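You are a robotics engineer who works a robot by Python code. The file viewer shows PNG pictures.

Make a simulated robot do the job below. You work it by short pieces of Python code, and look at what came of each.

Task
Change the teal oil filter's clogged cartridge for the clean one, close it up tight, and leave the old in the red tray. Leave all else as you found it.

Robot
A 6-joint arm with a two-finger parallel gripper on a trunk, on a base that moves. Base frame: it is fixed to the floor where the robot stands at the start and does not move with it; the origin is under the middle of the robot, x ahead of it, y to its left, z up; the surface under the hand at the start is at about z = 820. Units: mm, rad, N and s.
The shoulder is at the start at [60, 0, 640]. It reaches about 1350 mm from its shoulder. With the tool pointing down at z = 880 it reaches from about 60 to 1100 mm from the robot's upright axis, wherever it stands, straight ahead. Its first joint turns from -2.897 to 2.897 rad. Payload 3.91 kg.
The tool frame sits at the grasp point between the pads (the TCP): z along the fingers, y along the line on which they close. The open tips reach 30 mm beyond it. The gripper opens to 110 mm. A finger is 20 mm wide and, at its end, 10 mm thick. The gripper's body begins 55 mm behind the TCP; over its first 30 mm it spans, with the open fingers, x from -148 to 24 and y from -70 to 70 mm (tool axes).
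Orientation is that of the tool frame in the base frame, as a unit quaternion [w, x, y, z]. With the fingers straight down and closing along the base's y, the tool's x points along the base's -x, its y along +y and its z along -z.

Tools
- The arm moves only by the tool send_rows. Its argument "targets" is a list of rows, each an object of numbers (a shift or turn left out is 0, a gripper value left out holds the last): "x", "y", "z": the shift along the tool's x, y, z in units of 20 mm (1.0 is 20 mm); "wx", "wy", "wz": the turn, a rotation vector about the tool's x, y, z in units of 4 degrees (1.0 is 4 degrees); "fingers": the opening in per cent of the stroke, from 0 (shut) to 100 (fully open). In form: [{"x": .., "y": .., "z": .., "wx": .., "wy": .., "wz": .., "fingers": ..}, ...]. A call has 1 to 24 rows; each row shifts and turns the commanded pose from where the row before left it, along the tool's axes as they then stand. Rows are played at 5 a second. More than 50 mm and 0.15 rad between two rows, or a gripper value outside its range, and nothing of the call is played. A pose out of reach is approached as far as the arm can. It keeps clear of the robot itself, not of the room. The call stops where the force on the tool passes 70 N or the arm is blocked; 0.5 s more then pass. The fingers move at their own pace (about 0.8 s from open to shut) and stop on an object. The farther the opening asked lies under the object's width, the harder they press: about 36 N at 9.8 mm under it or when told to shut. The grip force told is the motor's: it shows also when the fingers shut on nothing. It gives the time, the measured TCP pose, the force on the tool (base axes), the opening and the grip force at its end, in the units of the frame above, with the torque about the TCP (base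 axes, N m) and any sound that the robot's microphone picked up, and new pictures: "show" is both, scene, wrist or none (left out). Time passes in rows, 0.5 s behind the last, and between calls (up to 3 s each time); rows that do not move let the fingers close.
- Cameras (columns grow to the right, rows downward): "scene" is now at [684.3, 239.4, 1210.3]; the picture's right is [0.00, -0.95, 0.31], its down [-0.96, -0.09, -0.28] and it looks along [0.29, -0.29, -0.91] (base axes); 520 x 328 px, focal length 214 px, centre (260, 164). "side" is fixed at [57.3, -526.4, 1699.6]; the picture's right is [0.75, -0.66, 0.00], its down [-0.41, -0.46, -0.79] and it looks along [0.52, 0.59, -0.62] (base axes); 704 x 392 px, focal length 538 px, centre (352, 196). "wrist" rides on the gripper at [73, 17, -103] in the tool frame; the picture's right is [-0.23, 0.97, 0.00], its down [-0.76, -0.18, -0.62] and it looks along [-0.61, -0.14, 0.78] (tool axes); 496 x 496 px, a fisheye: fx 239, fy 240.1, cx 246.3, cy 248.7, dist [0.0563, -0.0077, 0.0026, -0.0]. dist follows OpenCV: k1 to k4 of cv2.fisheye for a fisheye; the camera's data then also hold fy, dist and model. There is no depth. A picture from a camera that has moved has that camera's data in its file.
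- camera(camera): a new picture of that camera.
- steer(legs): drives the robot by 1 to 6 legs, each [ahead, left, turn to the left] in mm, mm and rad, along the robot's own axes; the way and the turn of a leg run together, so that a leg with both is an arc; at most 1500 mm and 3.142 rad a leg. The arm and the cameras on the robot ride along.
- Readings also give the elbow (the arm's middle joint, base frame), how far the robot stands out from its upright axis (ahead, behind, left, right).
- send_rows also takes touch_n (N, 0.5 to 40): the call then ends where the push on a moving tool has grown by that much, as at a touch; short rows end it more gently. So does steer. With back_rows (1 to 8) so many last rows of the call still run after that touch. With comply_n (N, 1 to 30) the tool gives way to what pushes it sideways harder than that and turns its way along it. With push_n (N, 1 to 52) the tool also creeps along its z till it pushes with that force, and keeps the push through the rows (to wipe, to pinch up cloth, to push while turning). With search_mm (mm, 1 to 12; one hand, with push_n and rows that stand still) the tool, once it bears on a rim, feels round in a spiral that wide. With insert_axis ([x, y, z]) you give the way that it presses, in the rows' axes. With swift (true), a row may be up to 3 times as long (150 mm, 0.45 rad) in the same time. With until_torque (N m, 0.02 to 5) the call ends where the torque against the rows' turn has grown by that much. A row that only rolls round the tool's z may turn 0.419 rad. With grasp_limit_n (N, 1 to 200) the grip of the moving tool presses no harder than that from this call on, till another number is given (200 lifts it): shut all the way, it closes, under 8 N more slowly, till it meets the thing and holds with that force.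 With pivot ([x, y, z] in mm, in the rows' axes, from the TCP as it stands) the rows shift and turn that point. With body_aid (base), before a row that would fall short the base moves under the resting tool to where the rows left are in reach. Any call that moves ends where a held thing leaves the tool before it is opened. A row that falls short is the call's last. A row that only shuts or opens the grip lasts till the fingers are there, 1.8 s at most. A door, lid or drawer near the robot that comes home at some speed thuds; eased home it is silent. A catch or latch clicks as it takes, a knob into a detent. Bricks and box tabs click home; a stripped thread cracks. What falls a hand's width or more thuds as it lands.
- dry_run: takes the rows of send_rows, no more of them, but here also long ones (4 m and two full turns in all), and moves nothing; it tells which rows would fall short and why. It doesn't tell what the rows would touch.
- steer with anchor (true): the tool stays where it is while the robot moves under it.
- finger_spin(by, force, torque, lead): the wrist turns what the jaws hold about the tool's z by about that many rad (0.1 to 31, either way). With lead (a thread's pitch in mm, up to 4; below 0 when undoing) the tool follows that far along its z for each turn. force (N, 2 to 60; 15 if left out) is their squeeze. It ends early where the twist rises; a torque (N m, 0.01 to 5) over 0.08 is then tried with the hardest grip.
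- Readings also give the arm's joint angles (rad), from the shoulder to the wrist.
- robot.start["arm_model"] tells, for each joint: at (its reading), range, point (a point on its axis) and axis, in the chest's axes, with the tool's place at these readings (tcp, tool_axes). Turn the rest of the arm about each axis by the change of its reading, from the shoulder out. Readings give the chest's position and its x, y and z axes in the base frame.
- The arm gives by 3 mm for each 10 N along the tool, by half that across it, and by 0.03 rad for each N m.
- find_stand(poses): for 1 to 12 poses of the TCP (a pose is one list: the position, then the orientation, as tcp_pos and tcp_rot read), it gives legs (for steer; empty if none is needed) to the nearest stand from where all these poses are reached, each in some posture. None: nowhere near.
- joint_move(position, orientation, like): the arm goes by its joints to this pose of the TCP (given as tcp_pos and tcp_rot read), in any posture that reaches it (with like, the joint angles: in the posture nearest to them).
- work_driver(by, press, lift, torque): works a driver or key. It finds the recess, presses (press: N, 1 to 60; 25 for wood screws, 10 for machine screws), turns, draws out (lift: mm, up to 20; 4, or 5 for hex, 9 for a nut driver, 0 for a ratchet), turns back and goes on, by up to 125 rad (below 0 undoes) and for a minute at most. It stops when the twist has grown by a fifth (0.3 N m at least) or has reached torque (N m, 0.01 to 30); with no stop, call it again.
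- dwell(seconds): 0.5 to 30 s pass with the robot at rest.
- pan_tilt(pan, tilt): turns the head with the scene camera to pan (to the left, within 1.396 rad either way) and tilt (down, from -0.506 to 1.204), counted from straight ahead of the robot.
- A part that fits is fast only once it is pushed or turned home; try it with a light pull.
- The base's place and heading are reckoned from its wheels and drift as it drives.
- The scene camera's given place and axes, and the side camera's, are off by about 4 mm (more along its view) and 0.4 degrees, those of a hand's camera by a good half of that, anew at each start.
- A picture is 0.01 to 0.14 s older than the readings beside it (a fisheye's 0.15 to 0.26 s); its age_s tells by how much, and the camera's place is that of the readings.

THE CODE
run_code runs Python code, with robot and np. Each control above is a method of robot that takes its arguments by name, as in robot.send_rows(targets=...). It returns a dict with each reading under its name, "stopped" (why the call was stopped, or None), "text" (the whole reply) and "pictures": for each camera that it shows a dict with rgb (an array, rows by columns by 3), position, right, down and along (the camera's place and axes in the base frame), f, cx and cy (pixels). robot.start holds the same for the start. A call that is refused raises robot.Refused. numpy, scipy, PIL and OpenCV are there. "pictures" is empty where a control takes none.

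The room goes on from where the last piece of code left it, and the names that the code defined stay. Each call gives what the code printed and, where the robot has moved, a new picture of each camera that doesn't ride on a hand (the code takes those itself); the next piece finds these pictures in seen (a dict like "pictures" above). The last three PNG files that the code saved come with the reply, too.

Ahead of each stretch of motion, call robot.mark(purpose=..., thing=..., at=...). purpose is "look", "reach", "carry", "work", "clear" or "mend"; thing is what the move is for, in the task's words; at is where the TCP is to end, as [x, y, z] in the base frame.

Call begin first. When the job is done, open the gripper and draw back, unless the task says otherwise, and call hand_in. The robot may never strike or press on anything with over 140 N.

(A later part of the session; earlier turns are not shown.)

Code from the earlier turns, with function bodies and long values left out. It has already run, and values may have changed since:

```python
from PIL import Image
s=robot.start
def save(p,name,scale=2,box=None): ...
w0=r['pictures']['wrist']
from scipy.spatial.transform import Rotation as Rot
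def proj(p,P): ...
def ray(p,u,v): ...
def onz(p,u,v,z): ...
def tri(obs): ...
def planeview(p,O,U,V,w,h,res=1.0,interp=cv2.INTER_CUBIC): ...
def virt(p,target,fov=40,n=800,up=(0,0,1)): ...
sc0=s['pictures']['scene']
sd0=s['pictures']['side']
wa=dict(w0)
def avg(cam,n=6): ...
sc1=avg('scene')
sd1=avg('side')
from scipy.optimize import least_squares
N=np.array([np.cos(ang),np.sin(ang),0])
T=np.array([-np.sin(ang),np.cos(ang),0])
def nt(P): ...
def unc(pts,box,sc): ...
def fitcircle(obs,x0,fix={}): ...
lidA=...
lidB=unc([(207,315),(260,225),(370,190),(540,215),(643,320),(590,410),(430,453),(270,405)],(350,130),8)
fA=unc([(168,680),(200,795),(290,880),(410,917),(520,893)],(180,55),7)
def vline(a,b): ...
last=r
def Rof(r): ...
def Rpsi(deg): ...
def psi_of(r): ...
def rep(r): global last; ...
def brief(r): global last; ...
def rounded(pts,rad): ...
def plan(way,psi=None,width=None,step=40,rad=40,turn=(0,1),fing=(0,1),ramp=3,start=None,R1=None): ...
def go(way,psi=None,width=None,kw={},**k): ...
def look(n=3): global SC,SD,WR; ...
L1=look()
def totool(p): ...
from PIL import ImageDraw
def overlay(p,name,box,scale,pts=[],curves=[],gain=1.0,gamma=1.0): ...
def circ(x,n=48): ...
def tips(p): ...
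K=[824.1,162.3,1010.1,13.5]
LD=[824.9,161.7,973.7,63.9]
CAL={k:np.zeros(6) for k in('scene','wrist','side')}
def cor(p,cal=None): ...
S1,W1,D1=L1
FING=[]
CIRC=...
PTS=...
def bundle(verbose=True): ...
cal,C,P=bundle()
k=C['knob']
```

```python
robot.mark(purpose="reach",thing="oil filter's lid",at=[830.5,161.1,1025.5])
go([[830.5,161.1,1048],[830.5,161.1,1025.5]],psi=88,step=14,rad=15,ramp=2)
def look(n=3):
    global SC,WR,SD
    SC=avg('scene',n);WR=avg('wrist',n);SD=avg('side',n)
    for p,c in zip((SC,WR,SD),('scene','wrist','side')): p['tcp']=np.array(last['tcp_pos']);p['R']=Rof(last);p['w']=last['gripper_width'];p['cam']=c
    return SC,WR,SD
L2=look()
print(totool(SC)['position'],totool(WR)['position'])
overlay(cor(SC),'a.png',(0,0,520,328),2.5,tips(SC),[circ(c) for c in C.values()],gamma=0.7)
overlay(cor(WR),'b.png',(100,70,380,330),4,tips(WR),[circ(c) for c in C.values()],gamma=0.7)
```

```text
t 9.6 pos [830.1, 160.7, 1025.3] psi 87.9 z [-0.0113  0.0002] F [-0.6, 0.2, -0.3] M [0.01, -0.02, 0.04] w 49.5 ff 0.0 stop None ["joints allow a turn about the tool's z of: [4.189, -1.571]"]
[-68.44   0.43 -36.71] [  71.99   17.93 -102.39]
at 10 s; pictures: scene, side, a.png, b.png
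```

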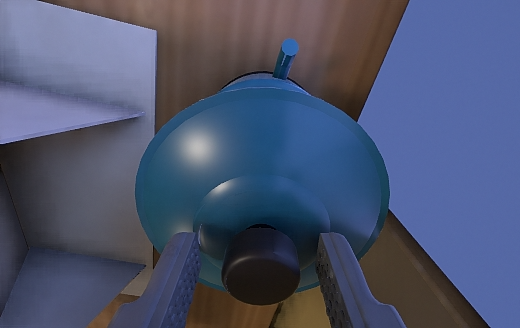

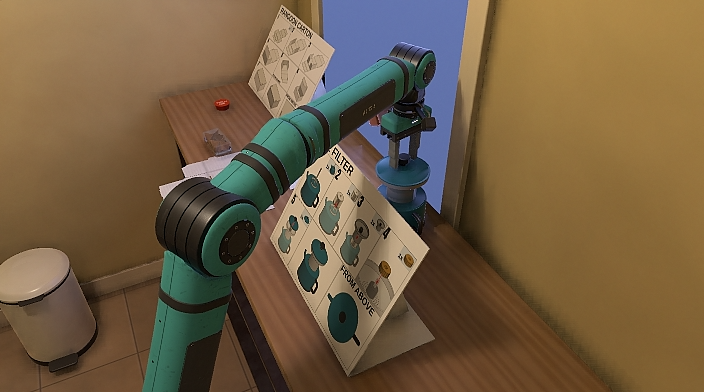

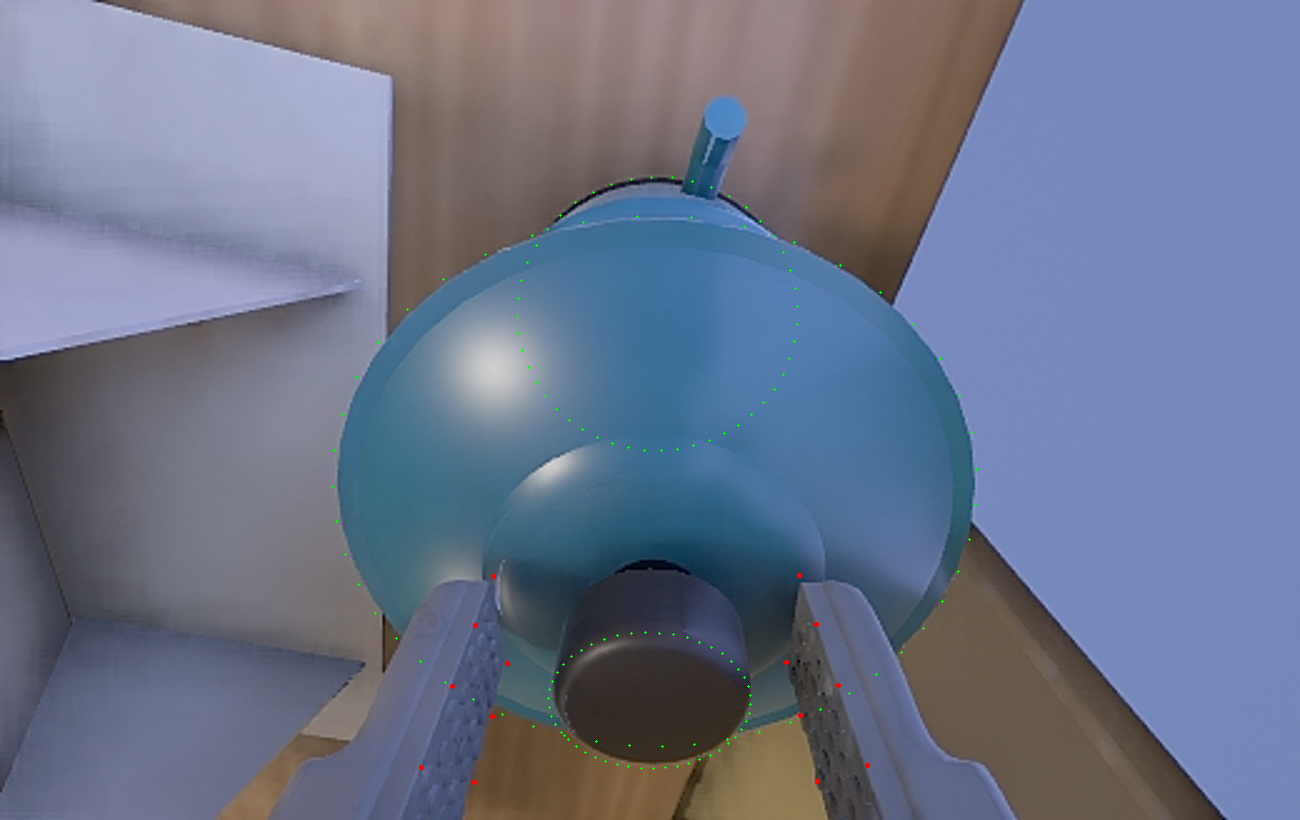

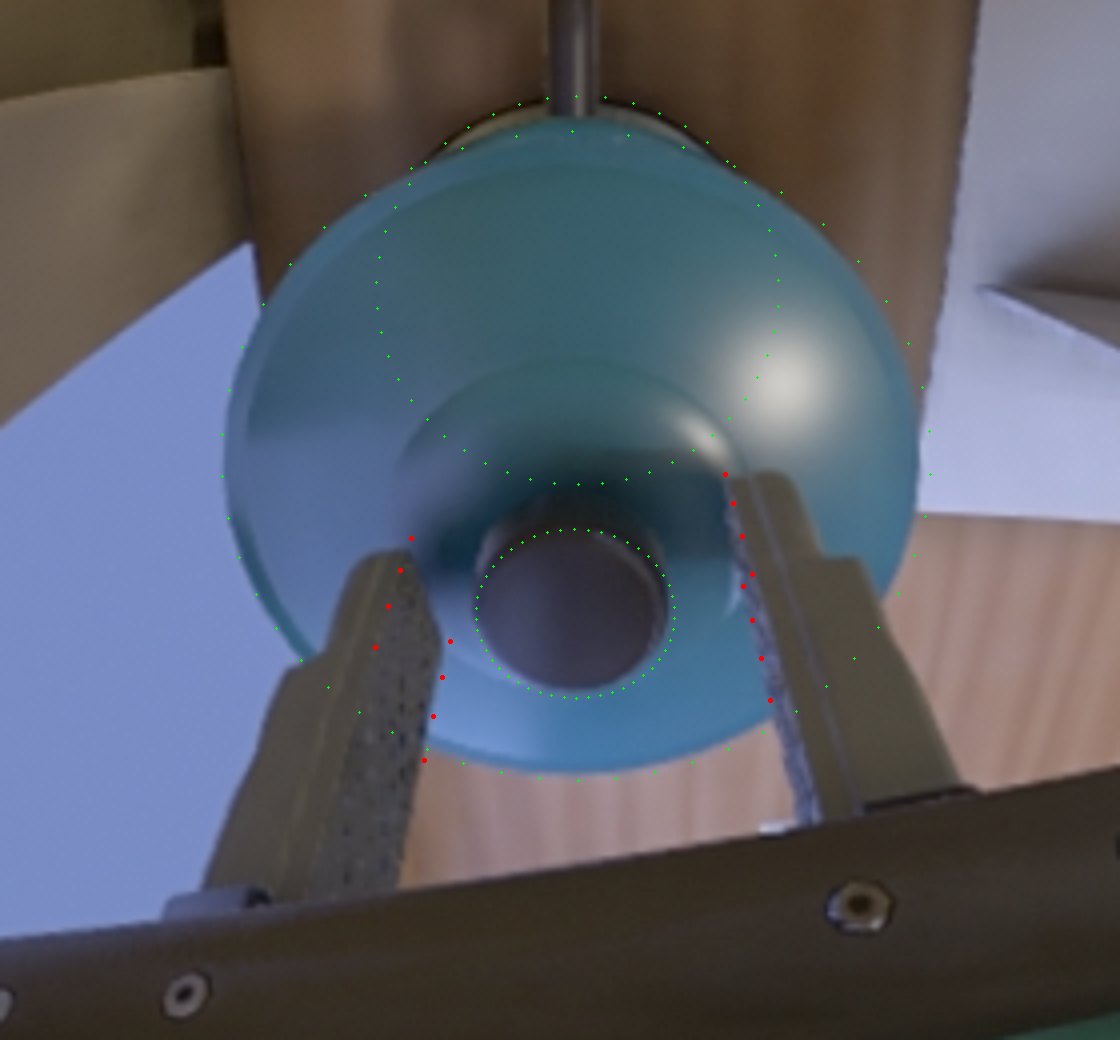

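```python
brief(robot.send_rows(targets=[dict(fingers=0)],grasp_limit_n=25))
LIDGRIP=dict(last)
L3=look()
robot.mark(purpose="carry",thing="oil filter's lid",at=[495,-590,885])
p=np.array(last['tcp_pos'])
go([p+[0,0,45]],step=15,ramp=3)
L4=look()
overlay(cor(L3[0]),'c.png',(0,0,520,328),2,gamma=0.7)
overlay(cor(SC),'a.png',(0,0,520,328),2,gamma=0.7)
overlay(cor(SD),'b.png',(330,80,480,250),6,gamma=0.7)
```

```text
t 10.7 pos [829.9, 161.0, 1025.3] psi 88.4 z [-0.0057  0.0001] F [0.6, -0.7, 1.0] M [-0.01, 0.09, 0.0] w 28.9 ff 22.5 stop None ['mean force: [0.0, -0.2, 0.24]', "joints allow a turn about the tool's z of: [4.189, -1.571]"]
t 12.1 pos [829.9, 162.3, 1068.9] psi 88.2 z [-0.0043 -0.0013] F [0.6, 0.6, -1.4] M [-0.01, 0.01, 0.01] w 28.9 ff 22.7 stop None ["joints allow a turn about the tool's z of: [4.189, -1.571]"]
at 12 s; pictures: scene, side, c.png, a.png, b.png
```

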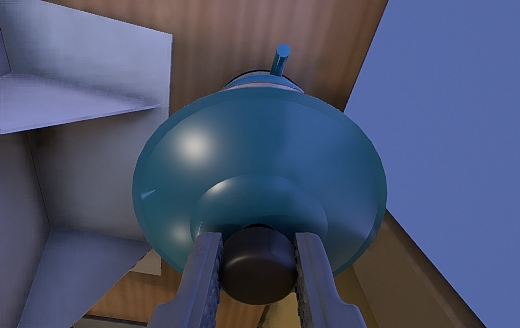

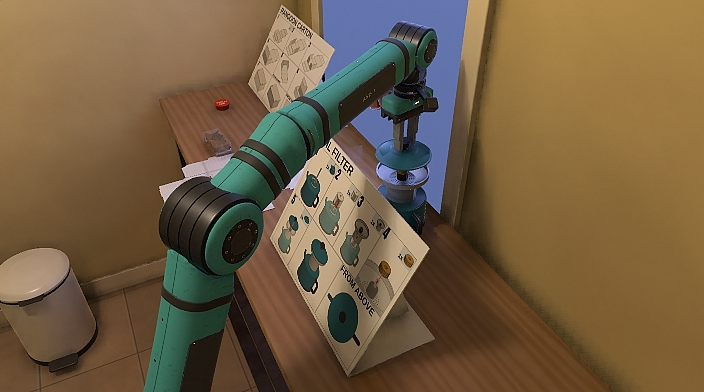

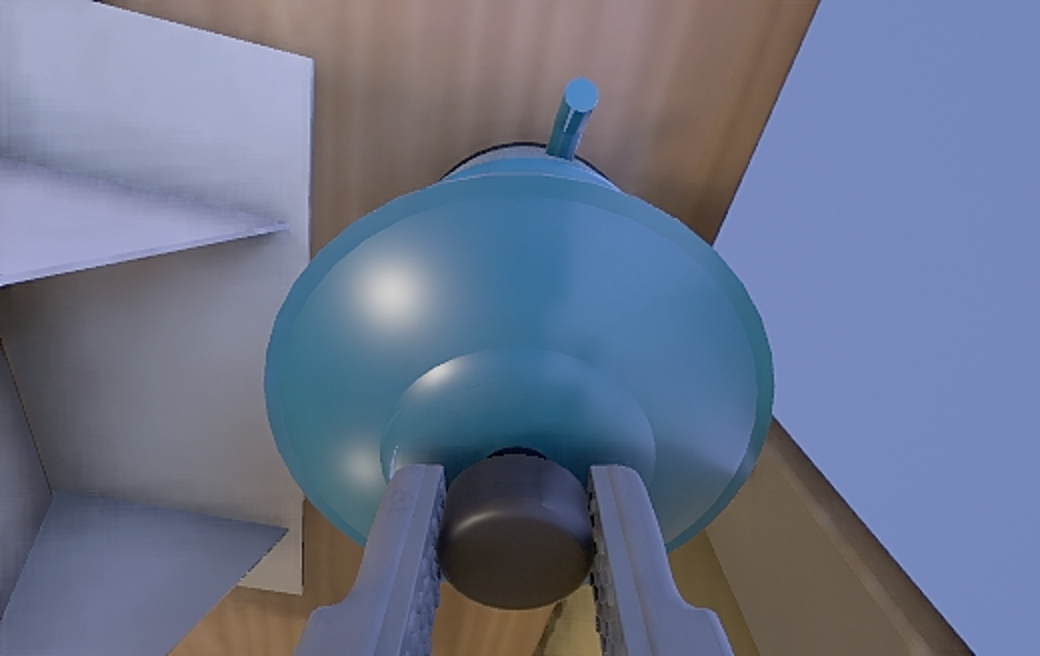

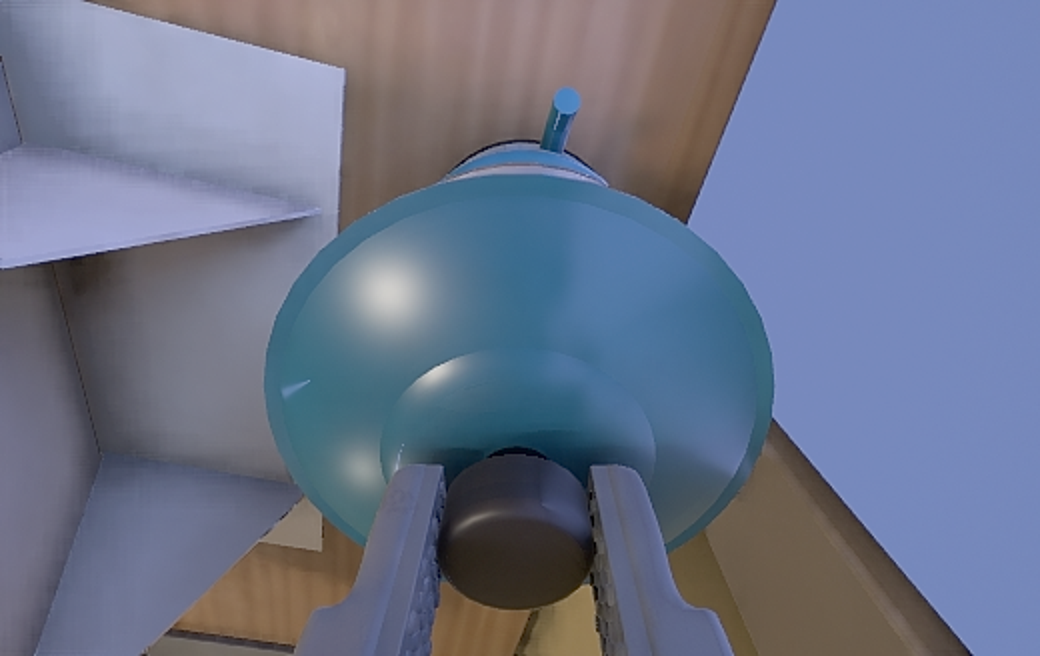

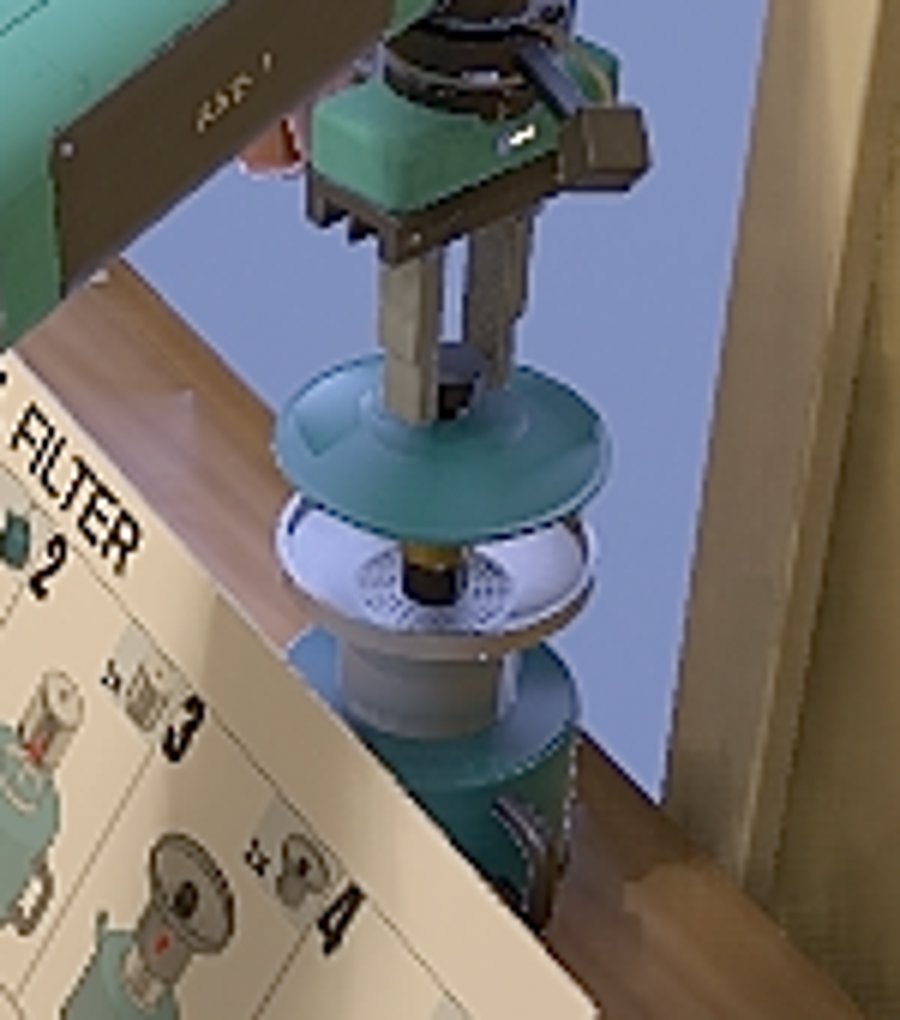

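```python
def W(n,t,z): return N*n+T*t+np.array([0,0,z])
LIDSPOT=W(620,-480,0)
robot.mark(purpose="carry",thing="oil filter's lid",at=[float(LIDSPOT[0]),float(LIDSPOT[1]),882])
rows=plan([W(735,200,1080),W(720,-100,1070),W(620,-480,1020),W(620,-480,950)],psi=60,turn=(0.4,0.9),step=48,rad=[100,150,70])
print(len(rows),robot.dry_run(targets=rows)['text'],LIDSPOT)
rep(robot.send_rows(targets=rows))
L5=look()
overlay(cor(SC),'a.png',(0,0,520,328),2.5,gamma=0.7)
overlay(cor(WR),'b.png',(0,0,496,400),2.5,gamma=0.7)
overlay(cor(SD),'c.png',(360,140,450,240),10,gamma=0.7)
```

```text
22 every row is in reach [ 475.73 -623.28    0.  ]
time: 17.7
tcp_pos: [474.2, -624.1, 948.5]
tcp_rot: [0.0, -0.5, 0.866, 0.002]
force: [-1.4, -0.1, -1.8]
wrist_torque: [-0.05, 0.0, 0.01]
gripper_width: 28.9
finger_force: 22.4
joint angles: [0.986, 0.26, 0.0, 1.475, 0.0, 1.407, -2.033]
elbow: [168.3, -163.0, 1202.2]
joints allow a turn about the tool's z of: [4.887, -0.873]
robot x, y, heading: [-0.6, -0.2, -0.003]
stands out: [559.0, 305.0, 305.0, 704.0]
chest position: [61.7, -1.7, 638.8]
chest axes: [[1.0, 0.0, -0.0028], [0.0, 1.0, 0.0028], [0.0028, -0.0028, 1.0]]
head pan, tilt: [0.0, 0.449]
psi 60.0 zaxis [-0.002   0.0035 -1.    ] stopped: None
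at 18 s; pictures: scene, side, a.png, b.png, c.png
```

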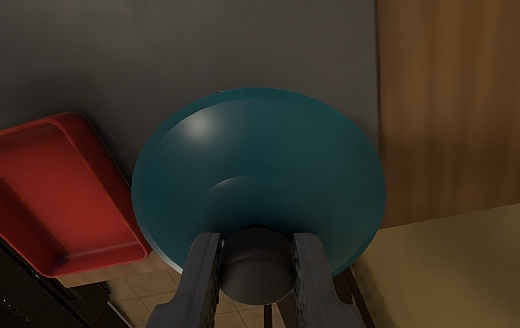

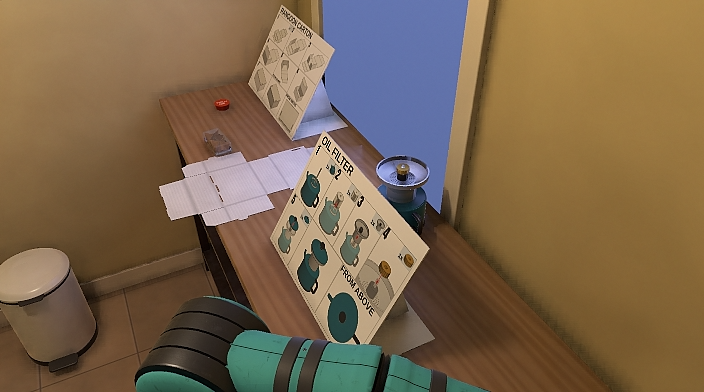

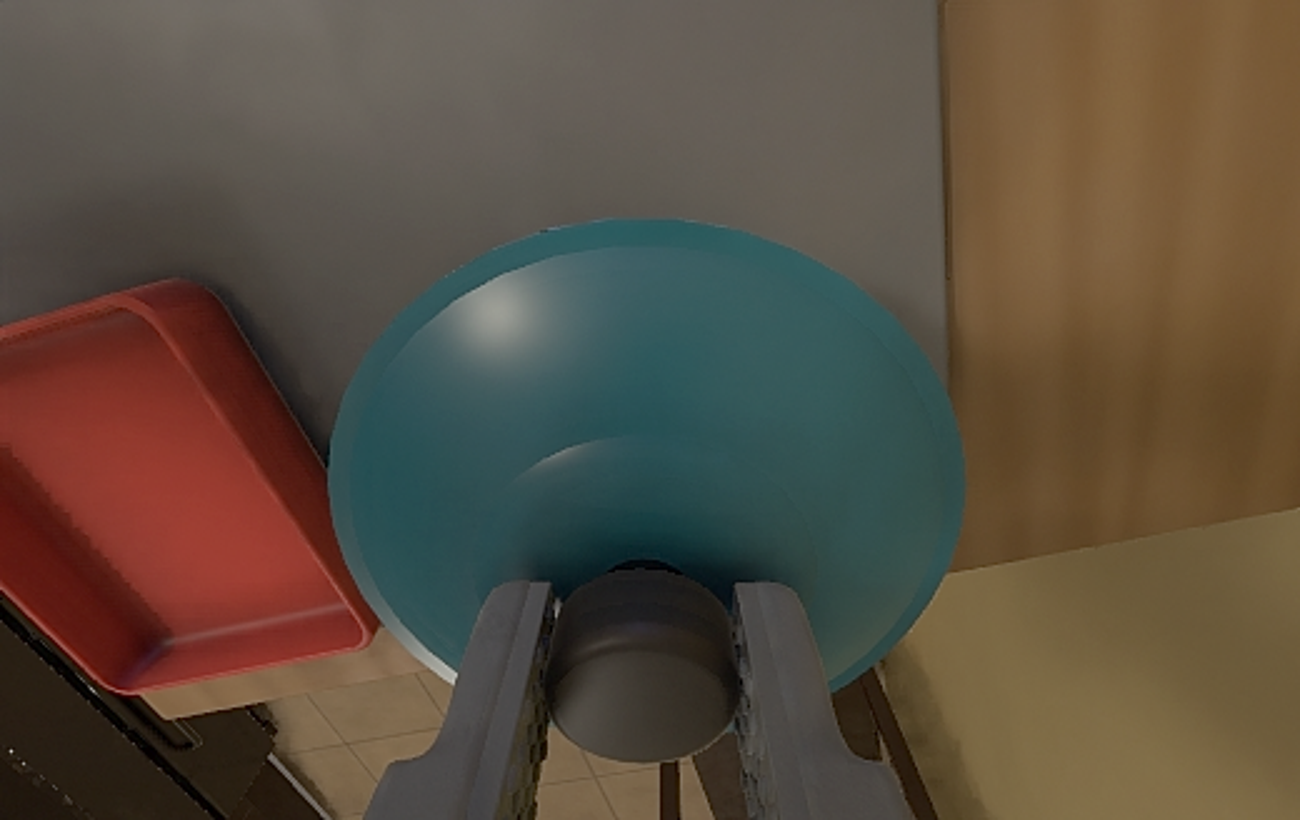

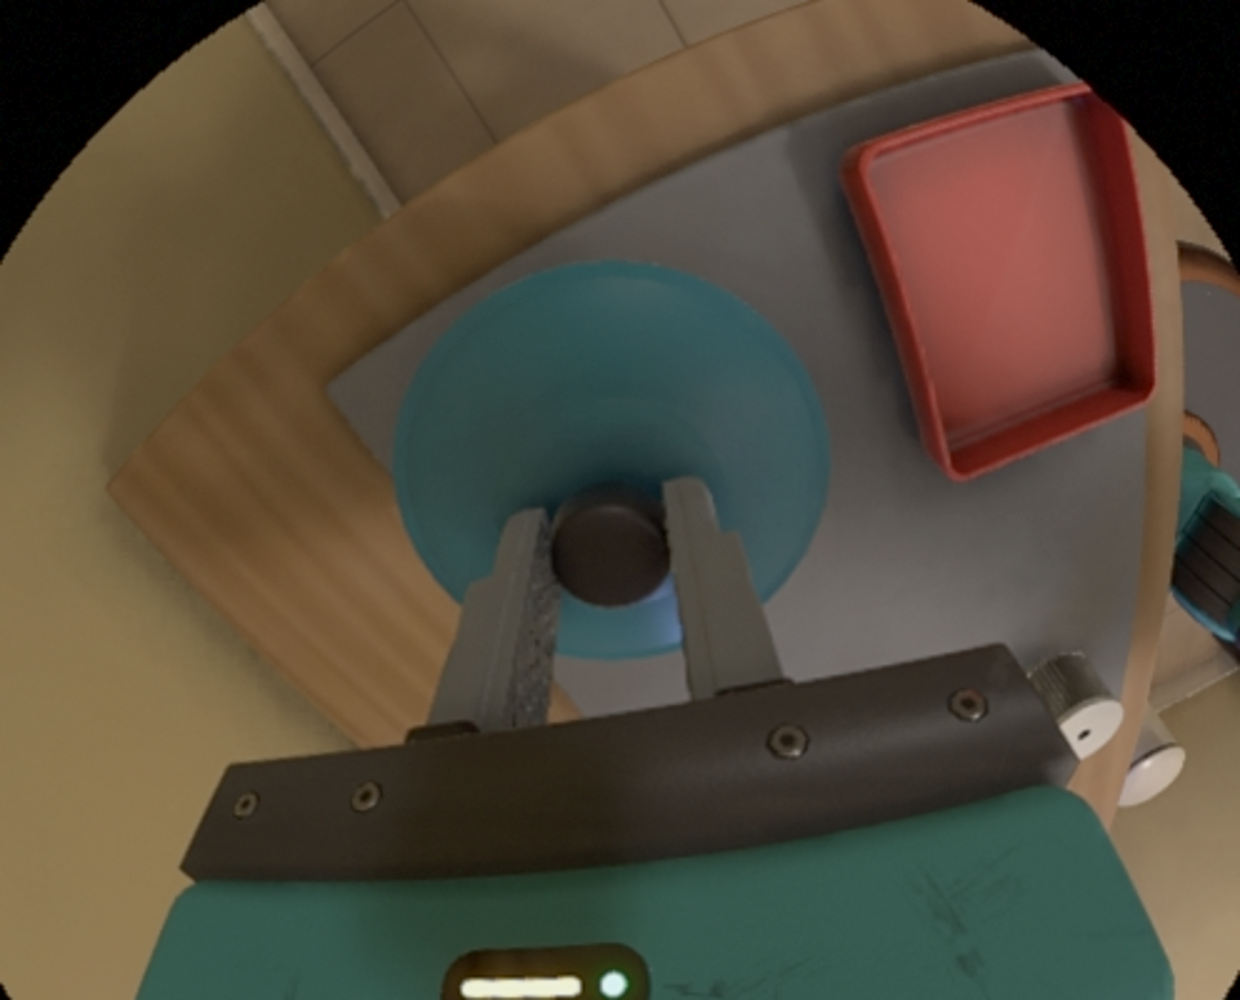

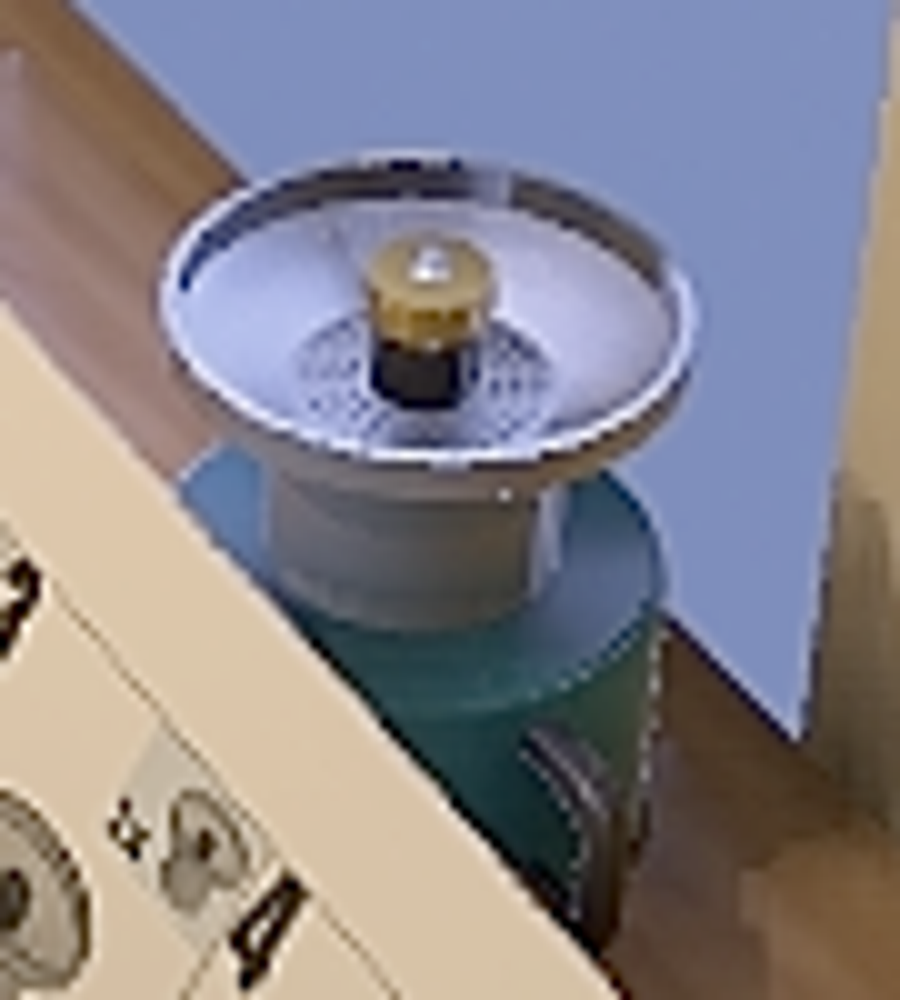

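```python
S5,W5,D5=[cor(p) for p in L5]
u=lambda a,b,box=(0,0),sc=2.5: unc([(a,b)],box,sc)[0]
print('tray corners',tri([(S5,*u(372,640)),(W5,*u(858,150))]),tri([(S5,*u(130,295)),(W5,*u(957,478))]))
print('cart top',tri([(W5,*u(1084,734)),(cor(sc1),*u(328,828,(200,105),8))]))
for nm,a,b in [('rod top',428,257),('nut top',430,270)]:
    d=ray(D5,*u(a,b,(360,140),10));t=np.dot(np.array([830.7,161])-D5['position'][:2],d[:2])/np.dot(d[:2],d[:2]);print(nm,D5['position']+t*d)
go([[475,-624,899]],step=25,ramp=2)
def touch(dz,n=3,stepmm=2.0,dxy=(0,0),**kw):
    k=int(np.ceil(abs(dz)/stepmm));d=Rof(last).inv().apply([dxy[0]/k,dxy[1]/k,dz/k])/20
    return brief(robot.send_rows(targets=[dict(x=float(d[0]),y=float(d[1]),z=float(d[2]))]*k,touch_n=n,**kw))
touch(-28,3,2.5)
```

```text
tray corners (array([ 351.27, -645.34,  852.57]), [0.708217920085159, 0.7082179200852915]) (array([ 382.8 , -525.25,  854.24]), [0.5474720217860247, 0.5474720217860436])
cart top (array([ 378.34, -333.11,  872.34]), [0.3221816673966165, 0.3221816673965288])
rod top [829.87 161.93 984.87]
nut top [830.33 161.42 981.25]
t 18.6 pos [475.3, -624.0, 899.2] psi 60.0 z [-0.003   0.0052] F [-0.5, -0.5, -1.0] M [0.01, -0.02, -0.03] w 28.9 ff 22.8 stop None ["joints allow a turn about the tool's z of: [4.887, -0.873]"]
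t 20.5 pos [474.5, -623.1, 890.0] psi 60.0 z [-0.003   0.0052] F [0.2, 0.7, -0.7] M [-0.03, -0.04, 0.01] w 28.9 ff 22.5 stop stopped in row 7: the force on the tool changed by as much as was asked; the commanded pose now lies on the row's line, as far along as the tool got ["joints allow a turn about the tool's z of: [4.887, -0.873]", "stopped in row 7: the force on the tool changed by as much as was asked; the commanded pose now lies on the row's line, as far along as the tool got"]
at 20 s; pictures: scene, side
```

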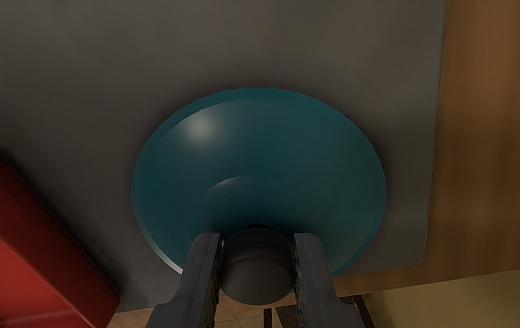

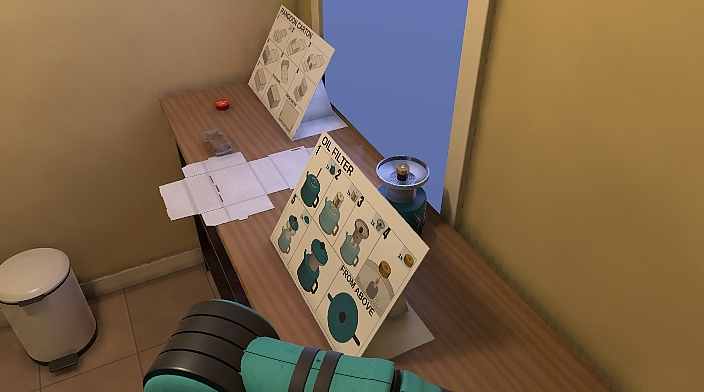

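```python
brief(robot.dwell(seconds=0.5))
L6=look()
overlay(cor(SC),'a.png',(0,0,520,328),2.5,gamma=0.6)
overlay(cor(WR),'b.png',(0,0,496,400),2.5,gamma=0.7)
```

```text
t 21.0 pos [474.5, -623.1, 890.0] psi 60.0 z [-0.003   0.0052] F [0.8, -0.1, -0.5] M [-0.02, -0.02, 0.01] w 28.9 ff 22.5 stop None ['mean force: [-0.13, -0.15, -0.35]']
at 21 s; pictures: scene, side, a.png, b.png
```

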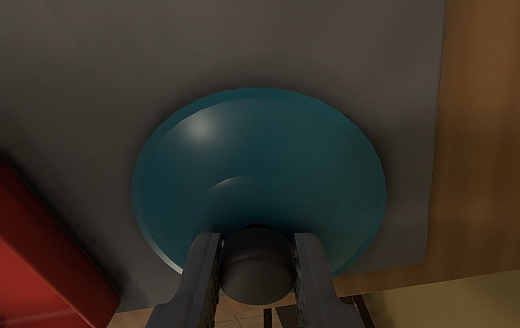

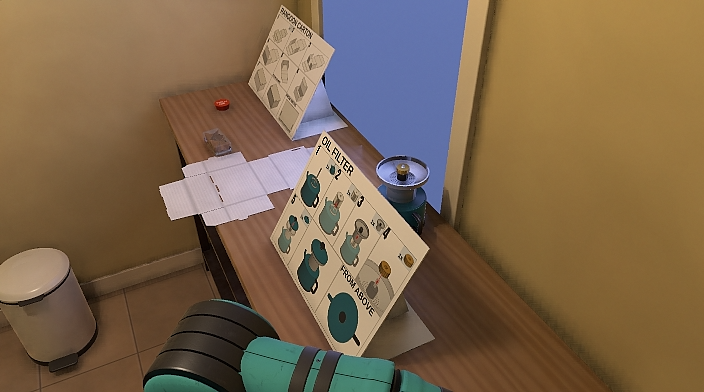

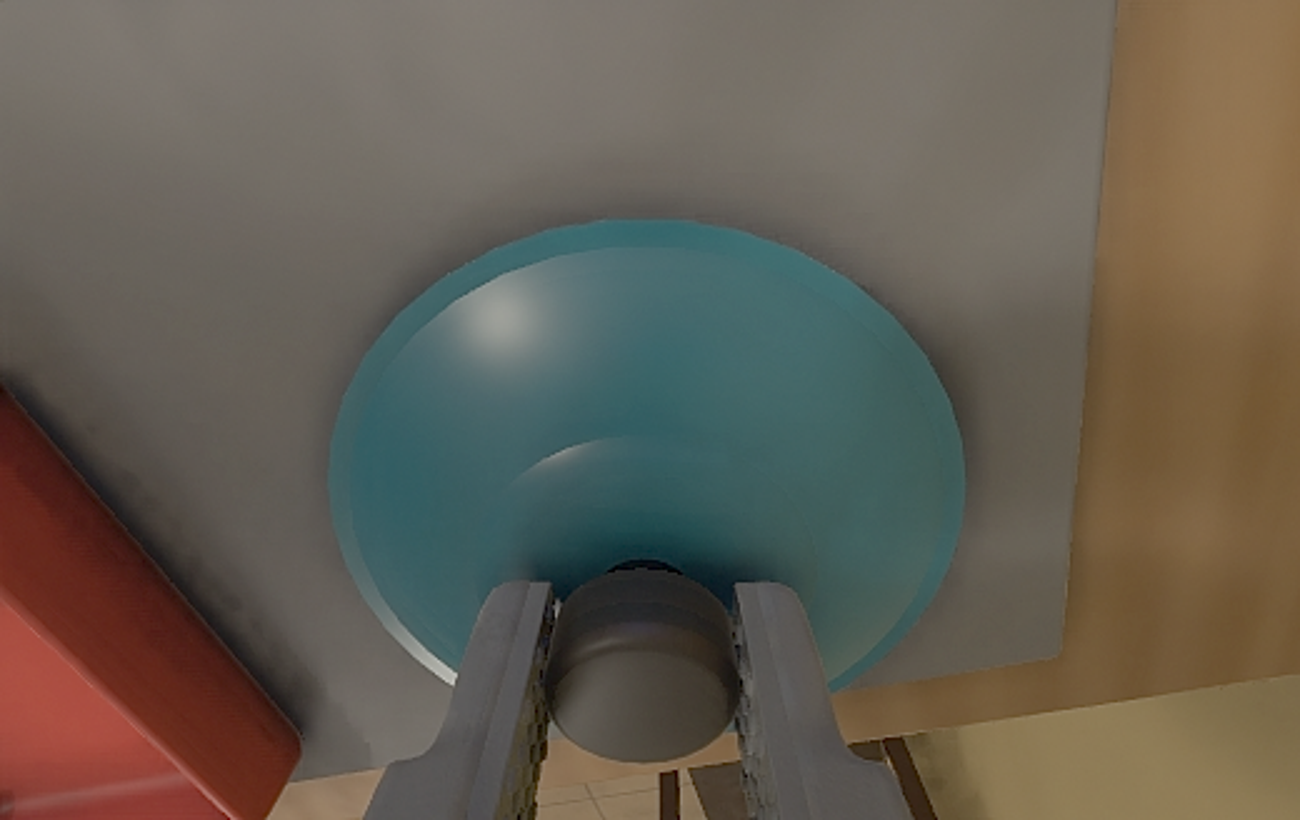

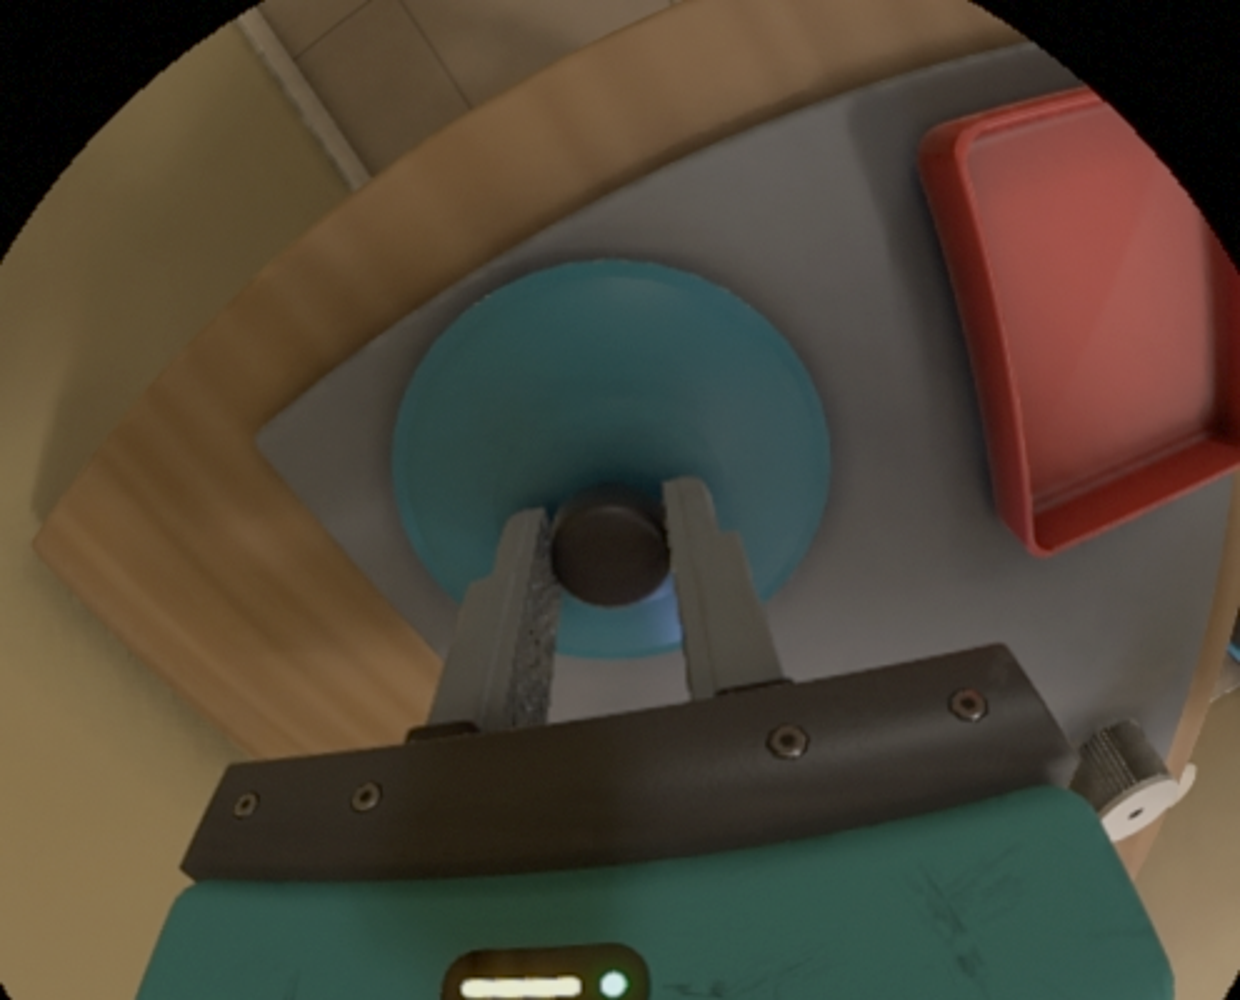

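```python
S6,W6,D6=[cor(p) for p in L6]
print('mat corner',tri([(S6,*u(1062,657)),(W6,*u(255,440)),(W5,*u(326,386))]))
LIDDOWN=dict(last)
robot.mark(purpose="clear",thing="oil filter's lid",at=[474.5,-623.1,950])
brief(robot.send_rows(targets=[dict(fingers=46/1.1)]))
L7=look()
robot.mark(purpose="reach",thing="oil filter's brass nut",at=[830.6,161,999])
p=np.array(last['tcp_pos'])
rows=plan([[p[0],p[1],1010],W(720,-100,1070),W(745,300,1065),[830.6,161,1060],[830.6,161,1032]],psi=56,step=49,rad=[80,150,60,20])
print(len(rows))
rep(robot.send_rows(targets=rows))
L8=look()
overlay(cor(SC),'a.png',(110,40,410,300),4,gamma=0.8)
overlay(cor(WR),'b.png',(130,70,350,290),5,gamma=0.8)
overlay(cor(SD),'c.png',(330,20,480,250),5,gamma=0.7)
```

```text
mat corner (array([ 543.94, -713.2 ,  830.44]), [0.046619573439589695, 0.13592129787428814, 0.14496663807577387])
t 21.7 pos [474.2, -622.8, 889.8] psi 60.0 z [-0.0047  0.0042] F [-0.1, -0.6, -0.2] M [0.01, -0.02, -0.02] w 45.7 ff 0.0 stop None ['mean force: [-0.05, -0.05, -0.53]', "joints allow a turn about the tool's z of: [4.887, -0.873]"]
23
time: 27.5
tcp_pos: [831.2, 161.1, 1031.1]
tcp_rot: [0.004, -0.47, 0.883, -0.002]
force: [-0.4, -0.8, -0.4]
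wrist_torque: [0.0, -0.02, 0.01]
gripper_width: 45.7
finger_force: 0.1
joint angles: [-0.206, 0.328, 0.0, 1.229, -0.003, 1.573, -0.77]
elbow: [291.1, 49.2, 1184.0]
joints allow a turn about the tool's z of: [3.665, -2.094]
robot x, y, heading: [-0.6, -0.2, -0.003]
stands out: [922.0, 305.0, 305.0, 305.0]
chest position: [62.6, 0.1, 638.9]
chest axes: [[1.0, 0.0, -0.0045], [0.0, 1.0, -0.0007], [0.0045, 0.0007, 1.0]]
head pan, tilt: [0.0, 0.449]
psi 56.1 zaxis [ 0.0089  0.0002 -1.    ] stopped: None
at 28 s; pictures: scene, side, a.png, b.png, c.png
```

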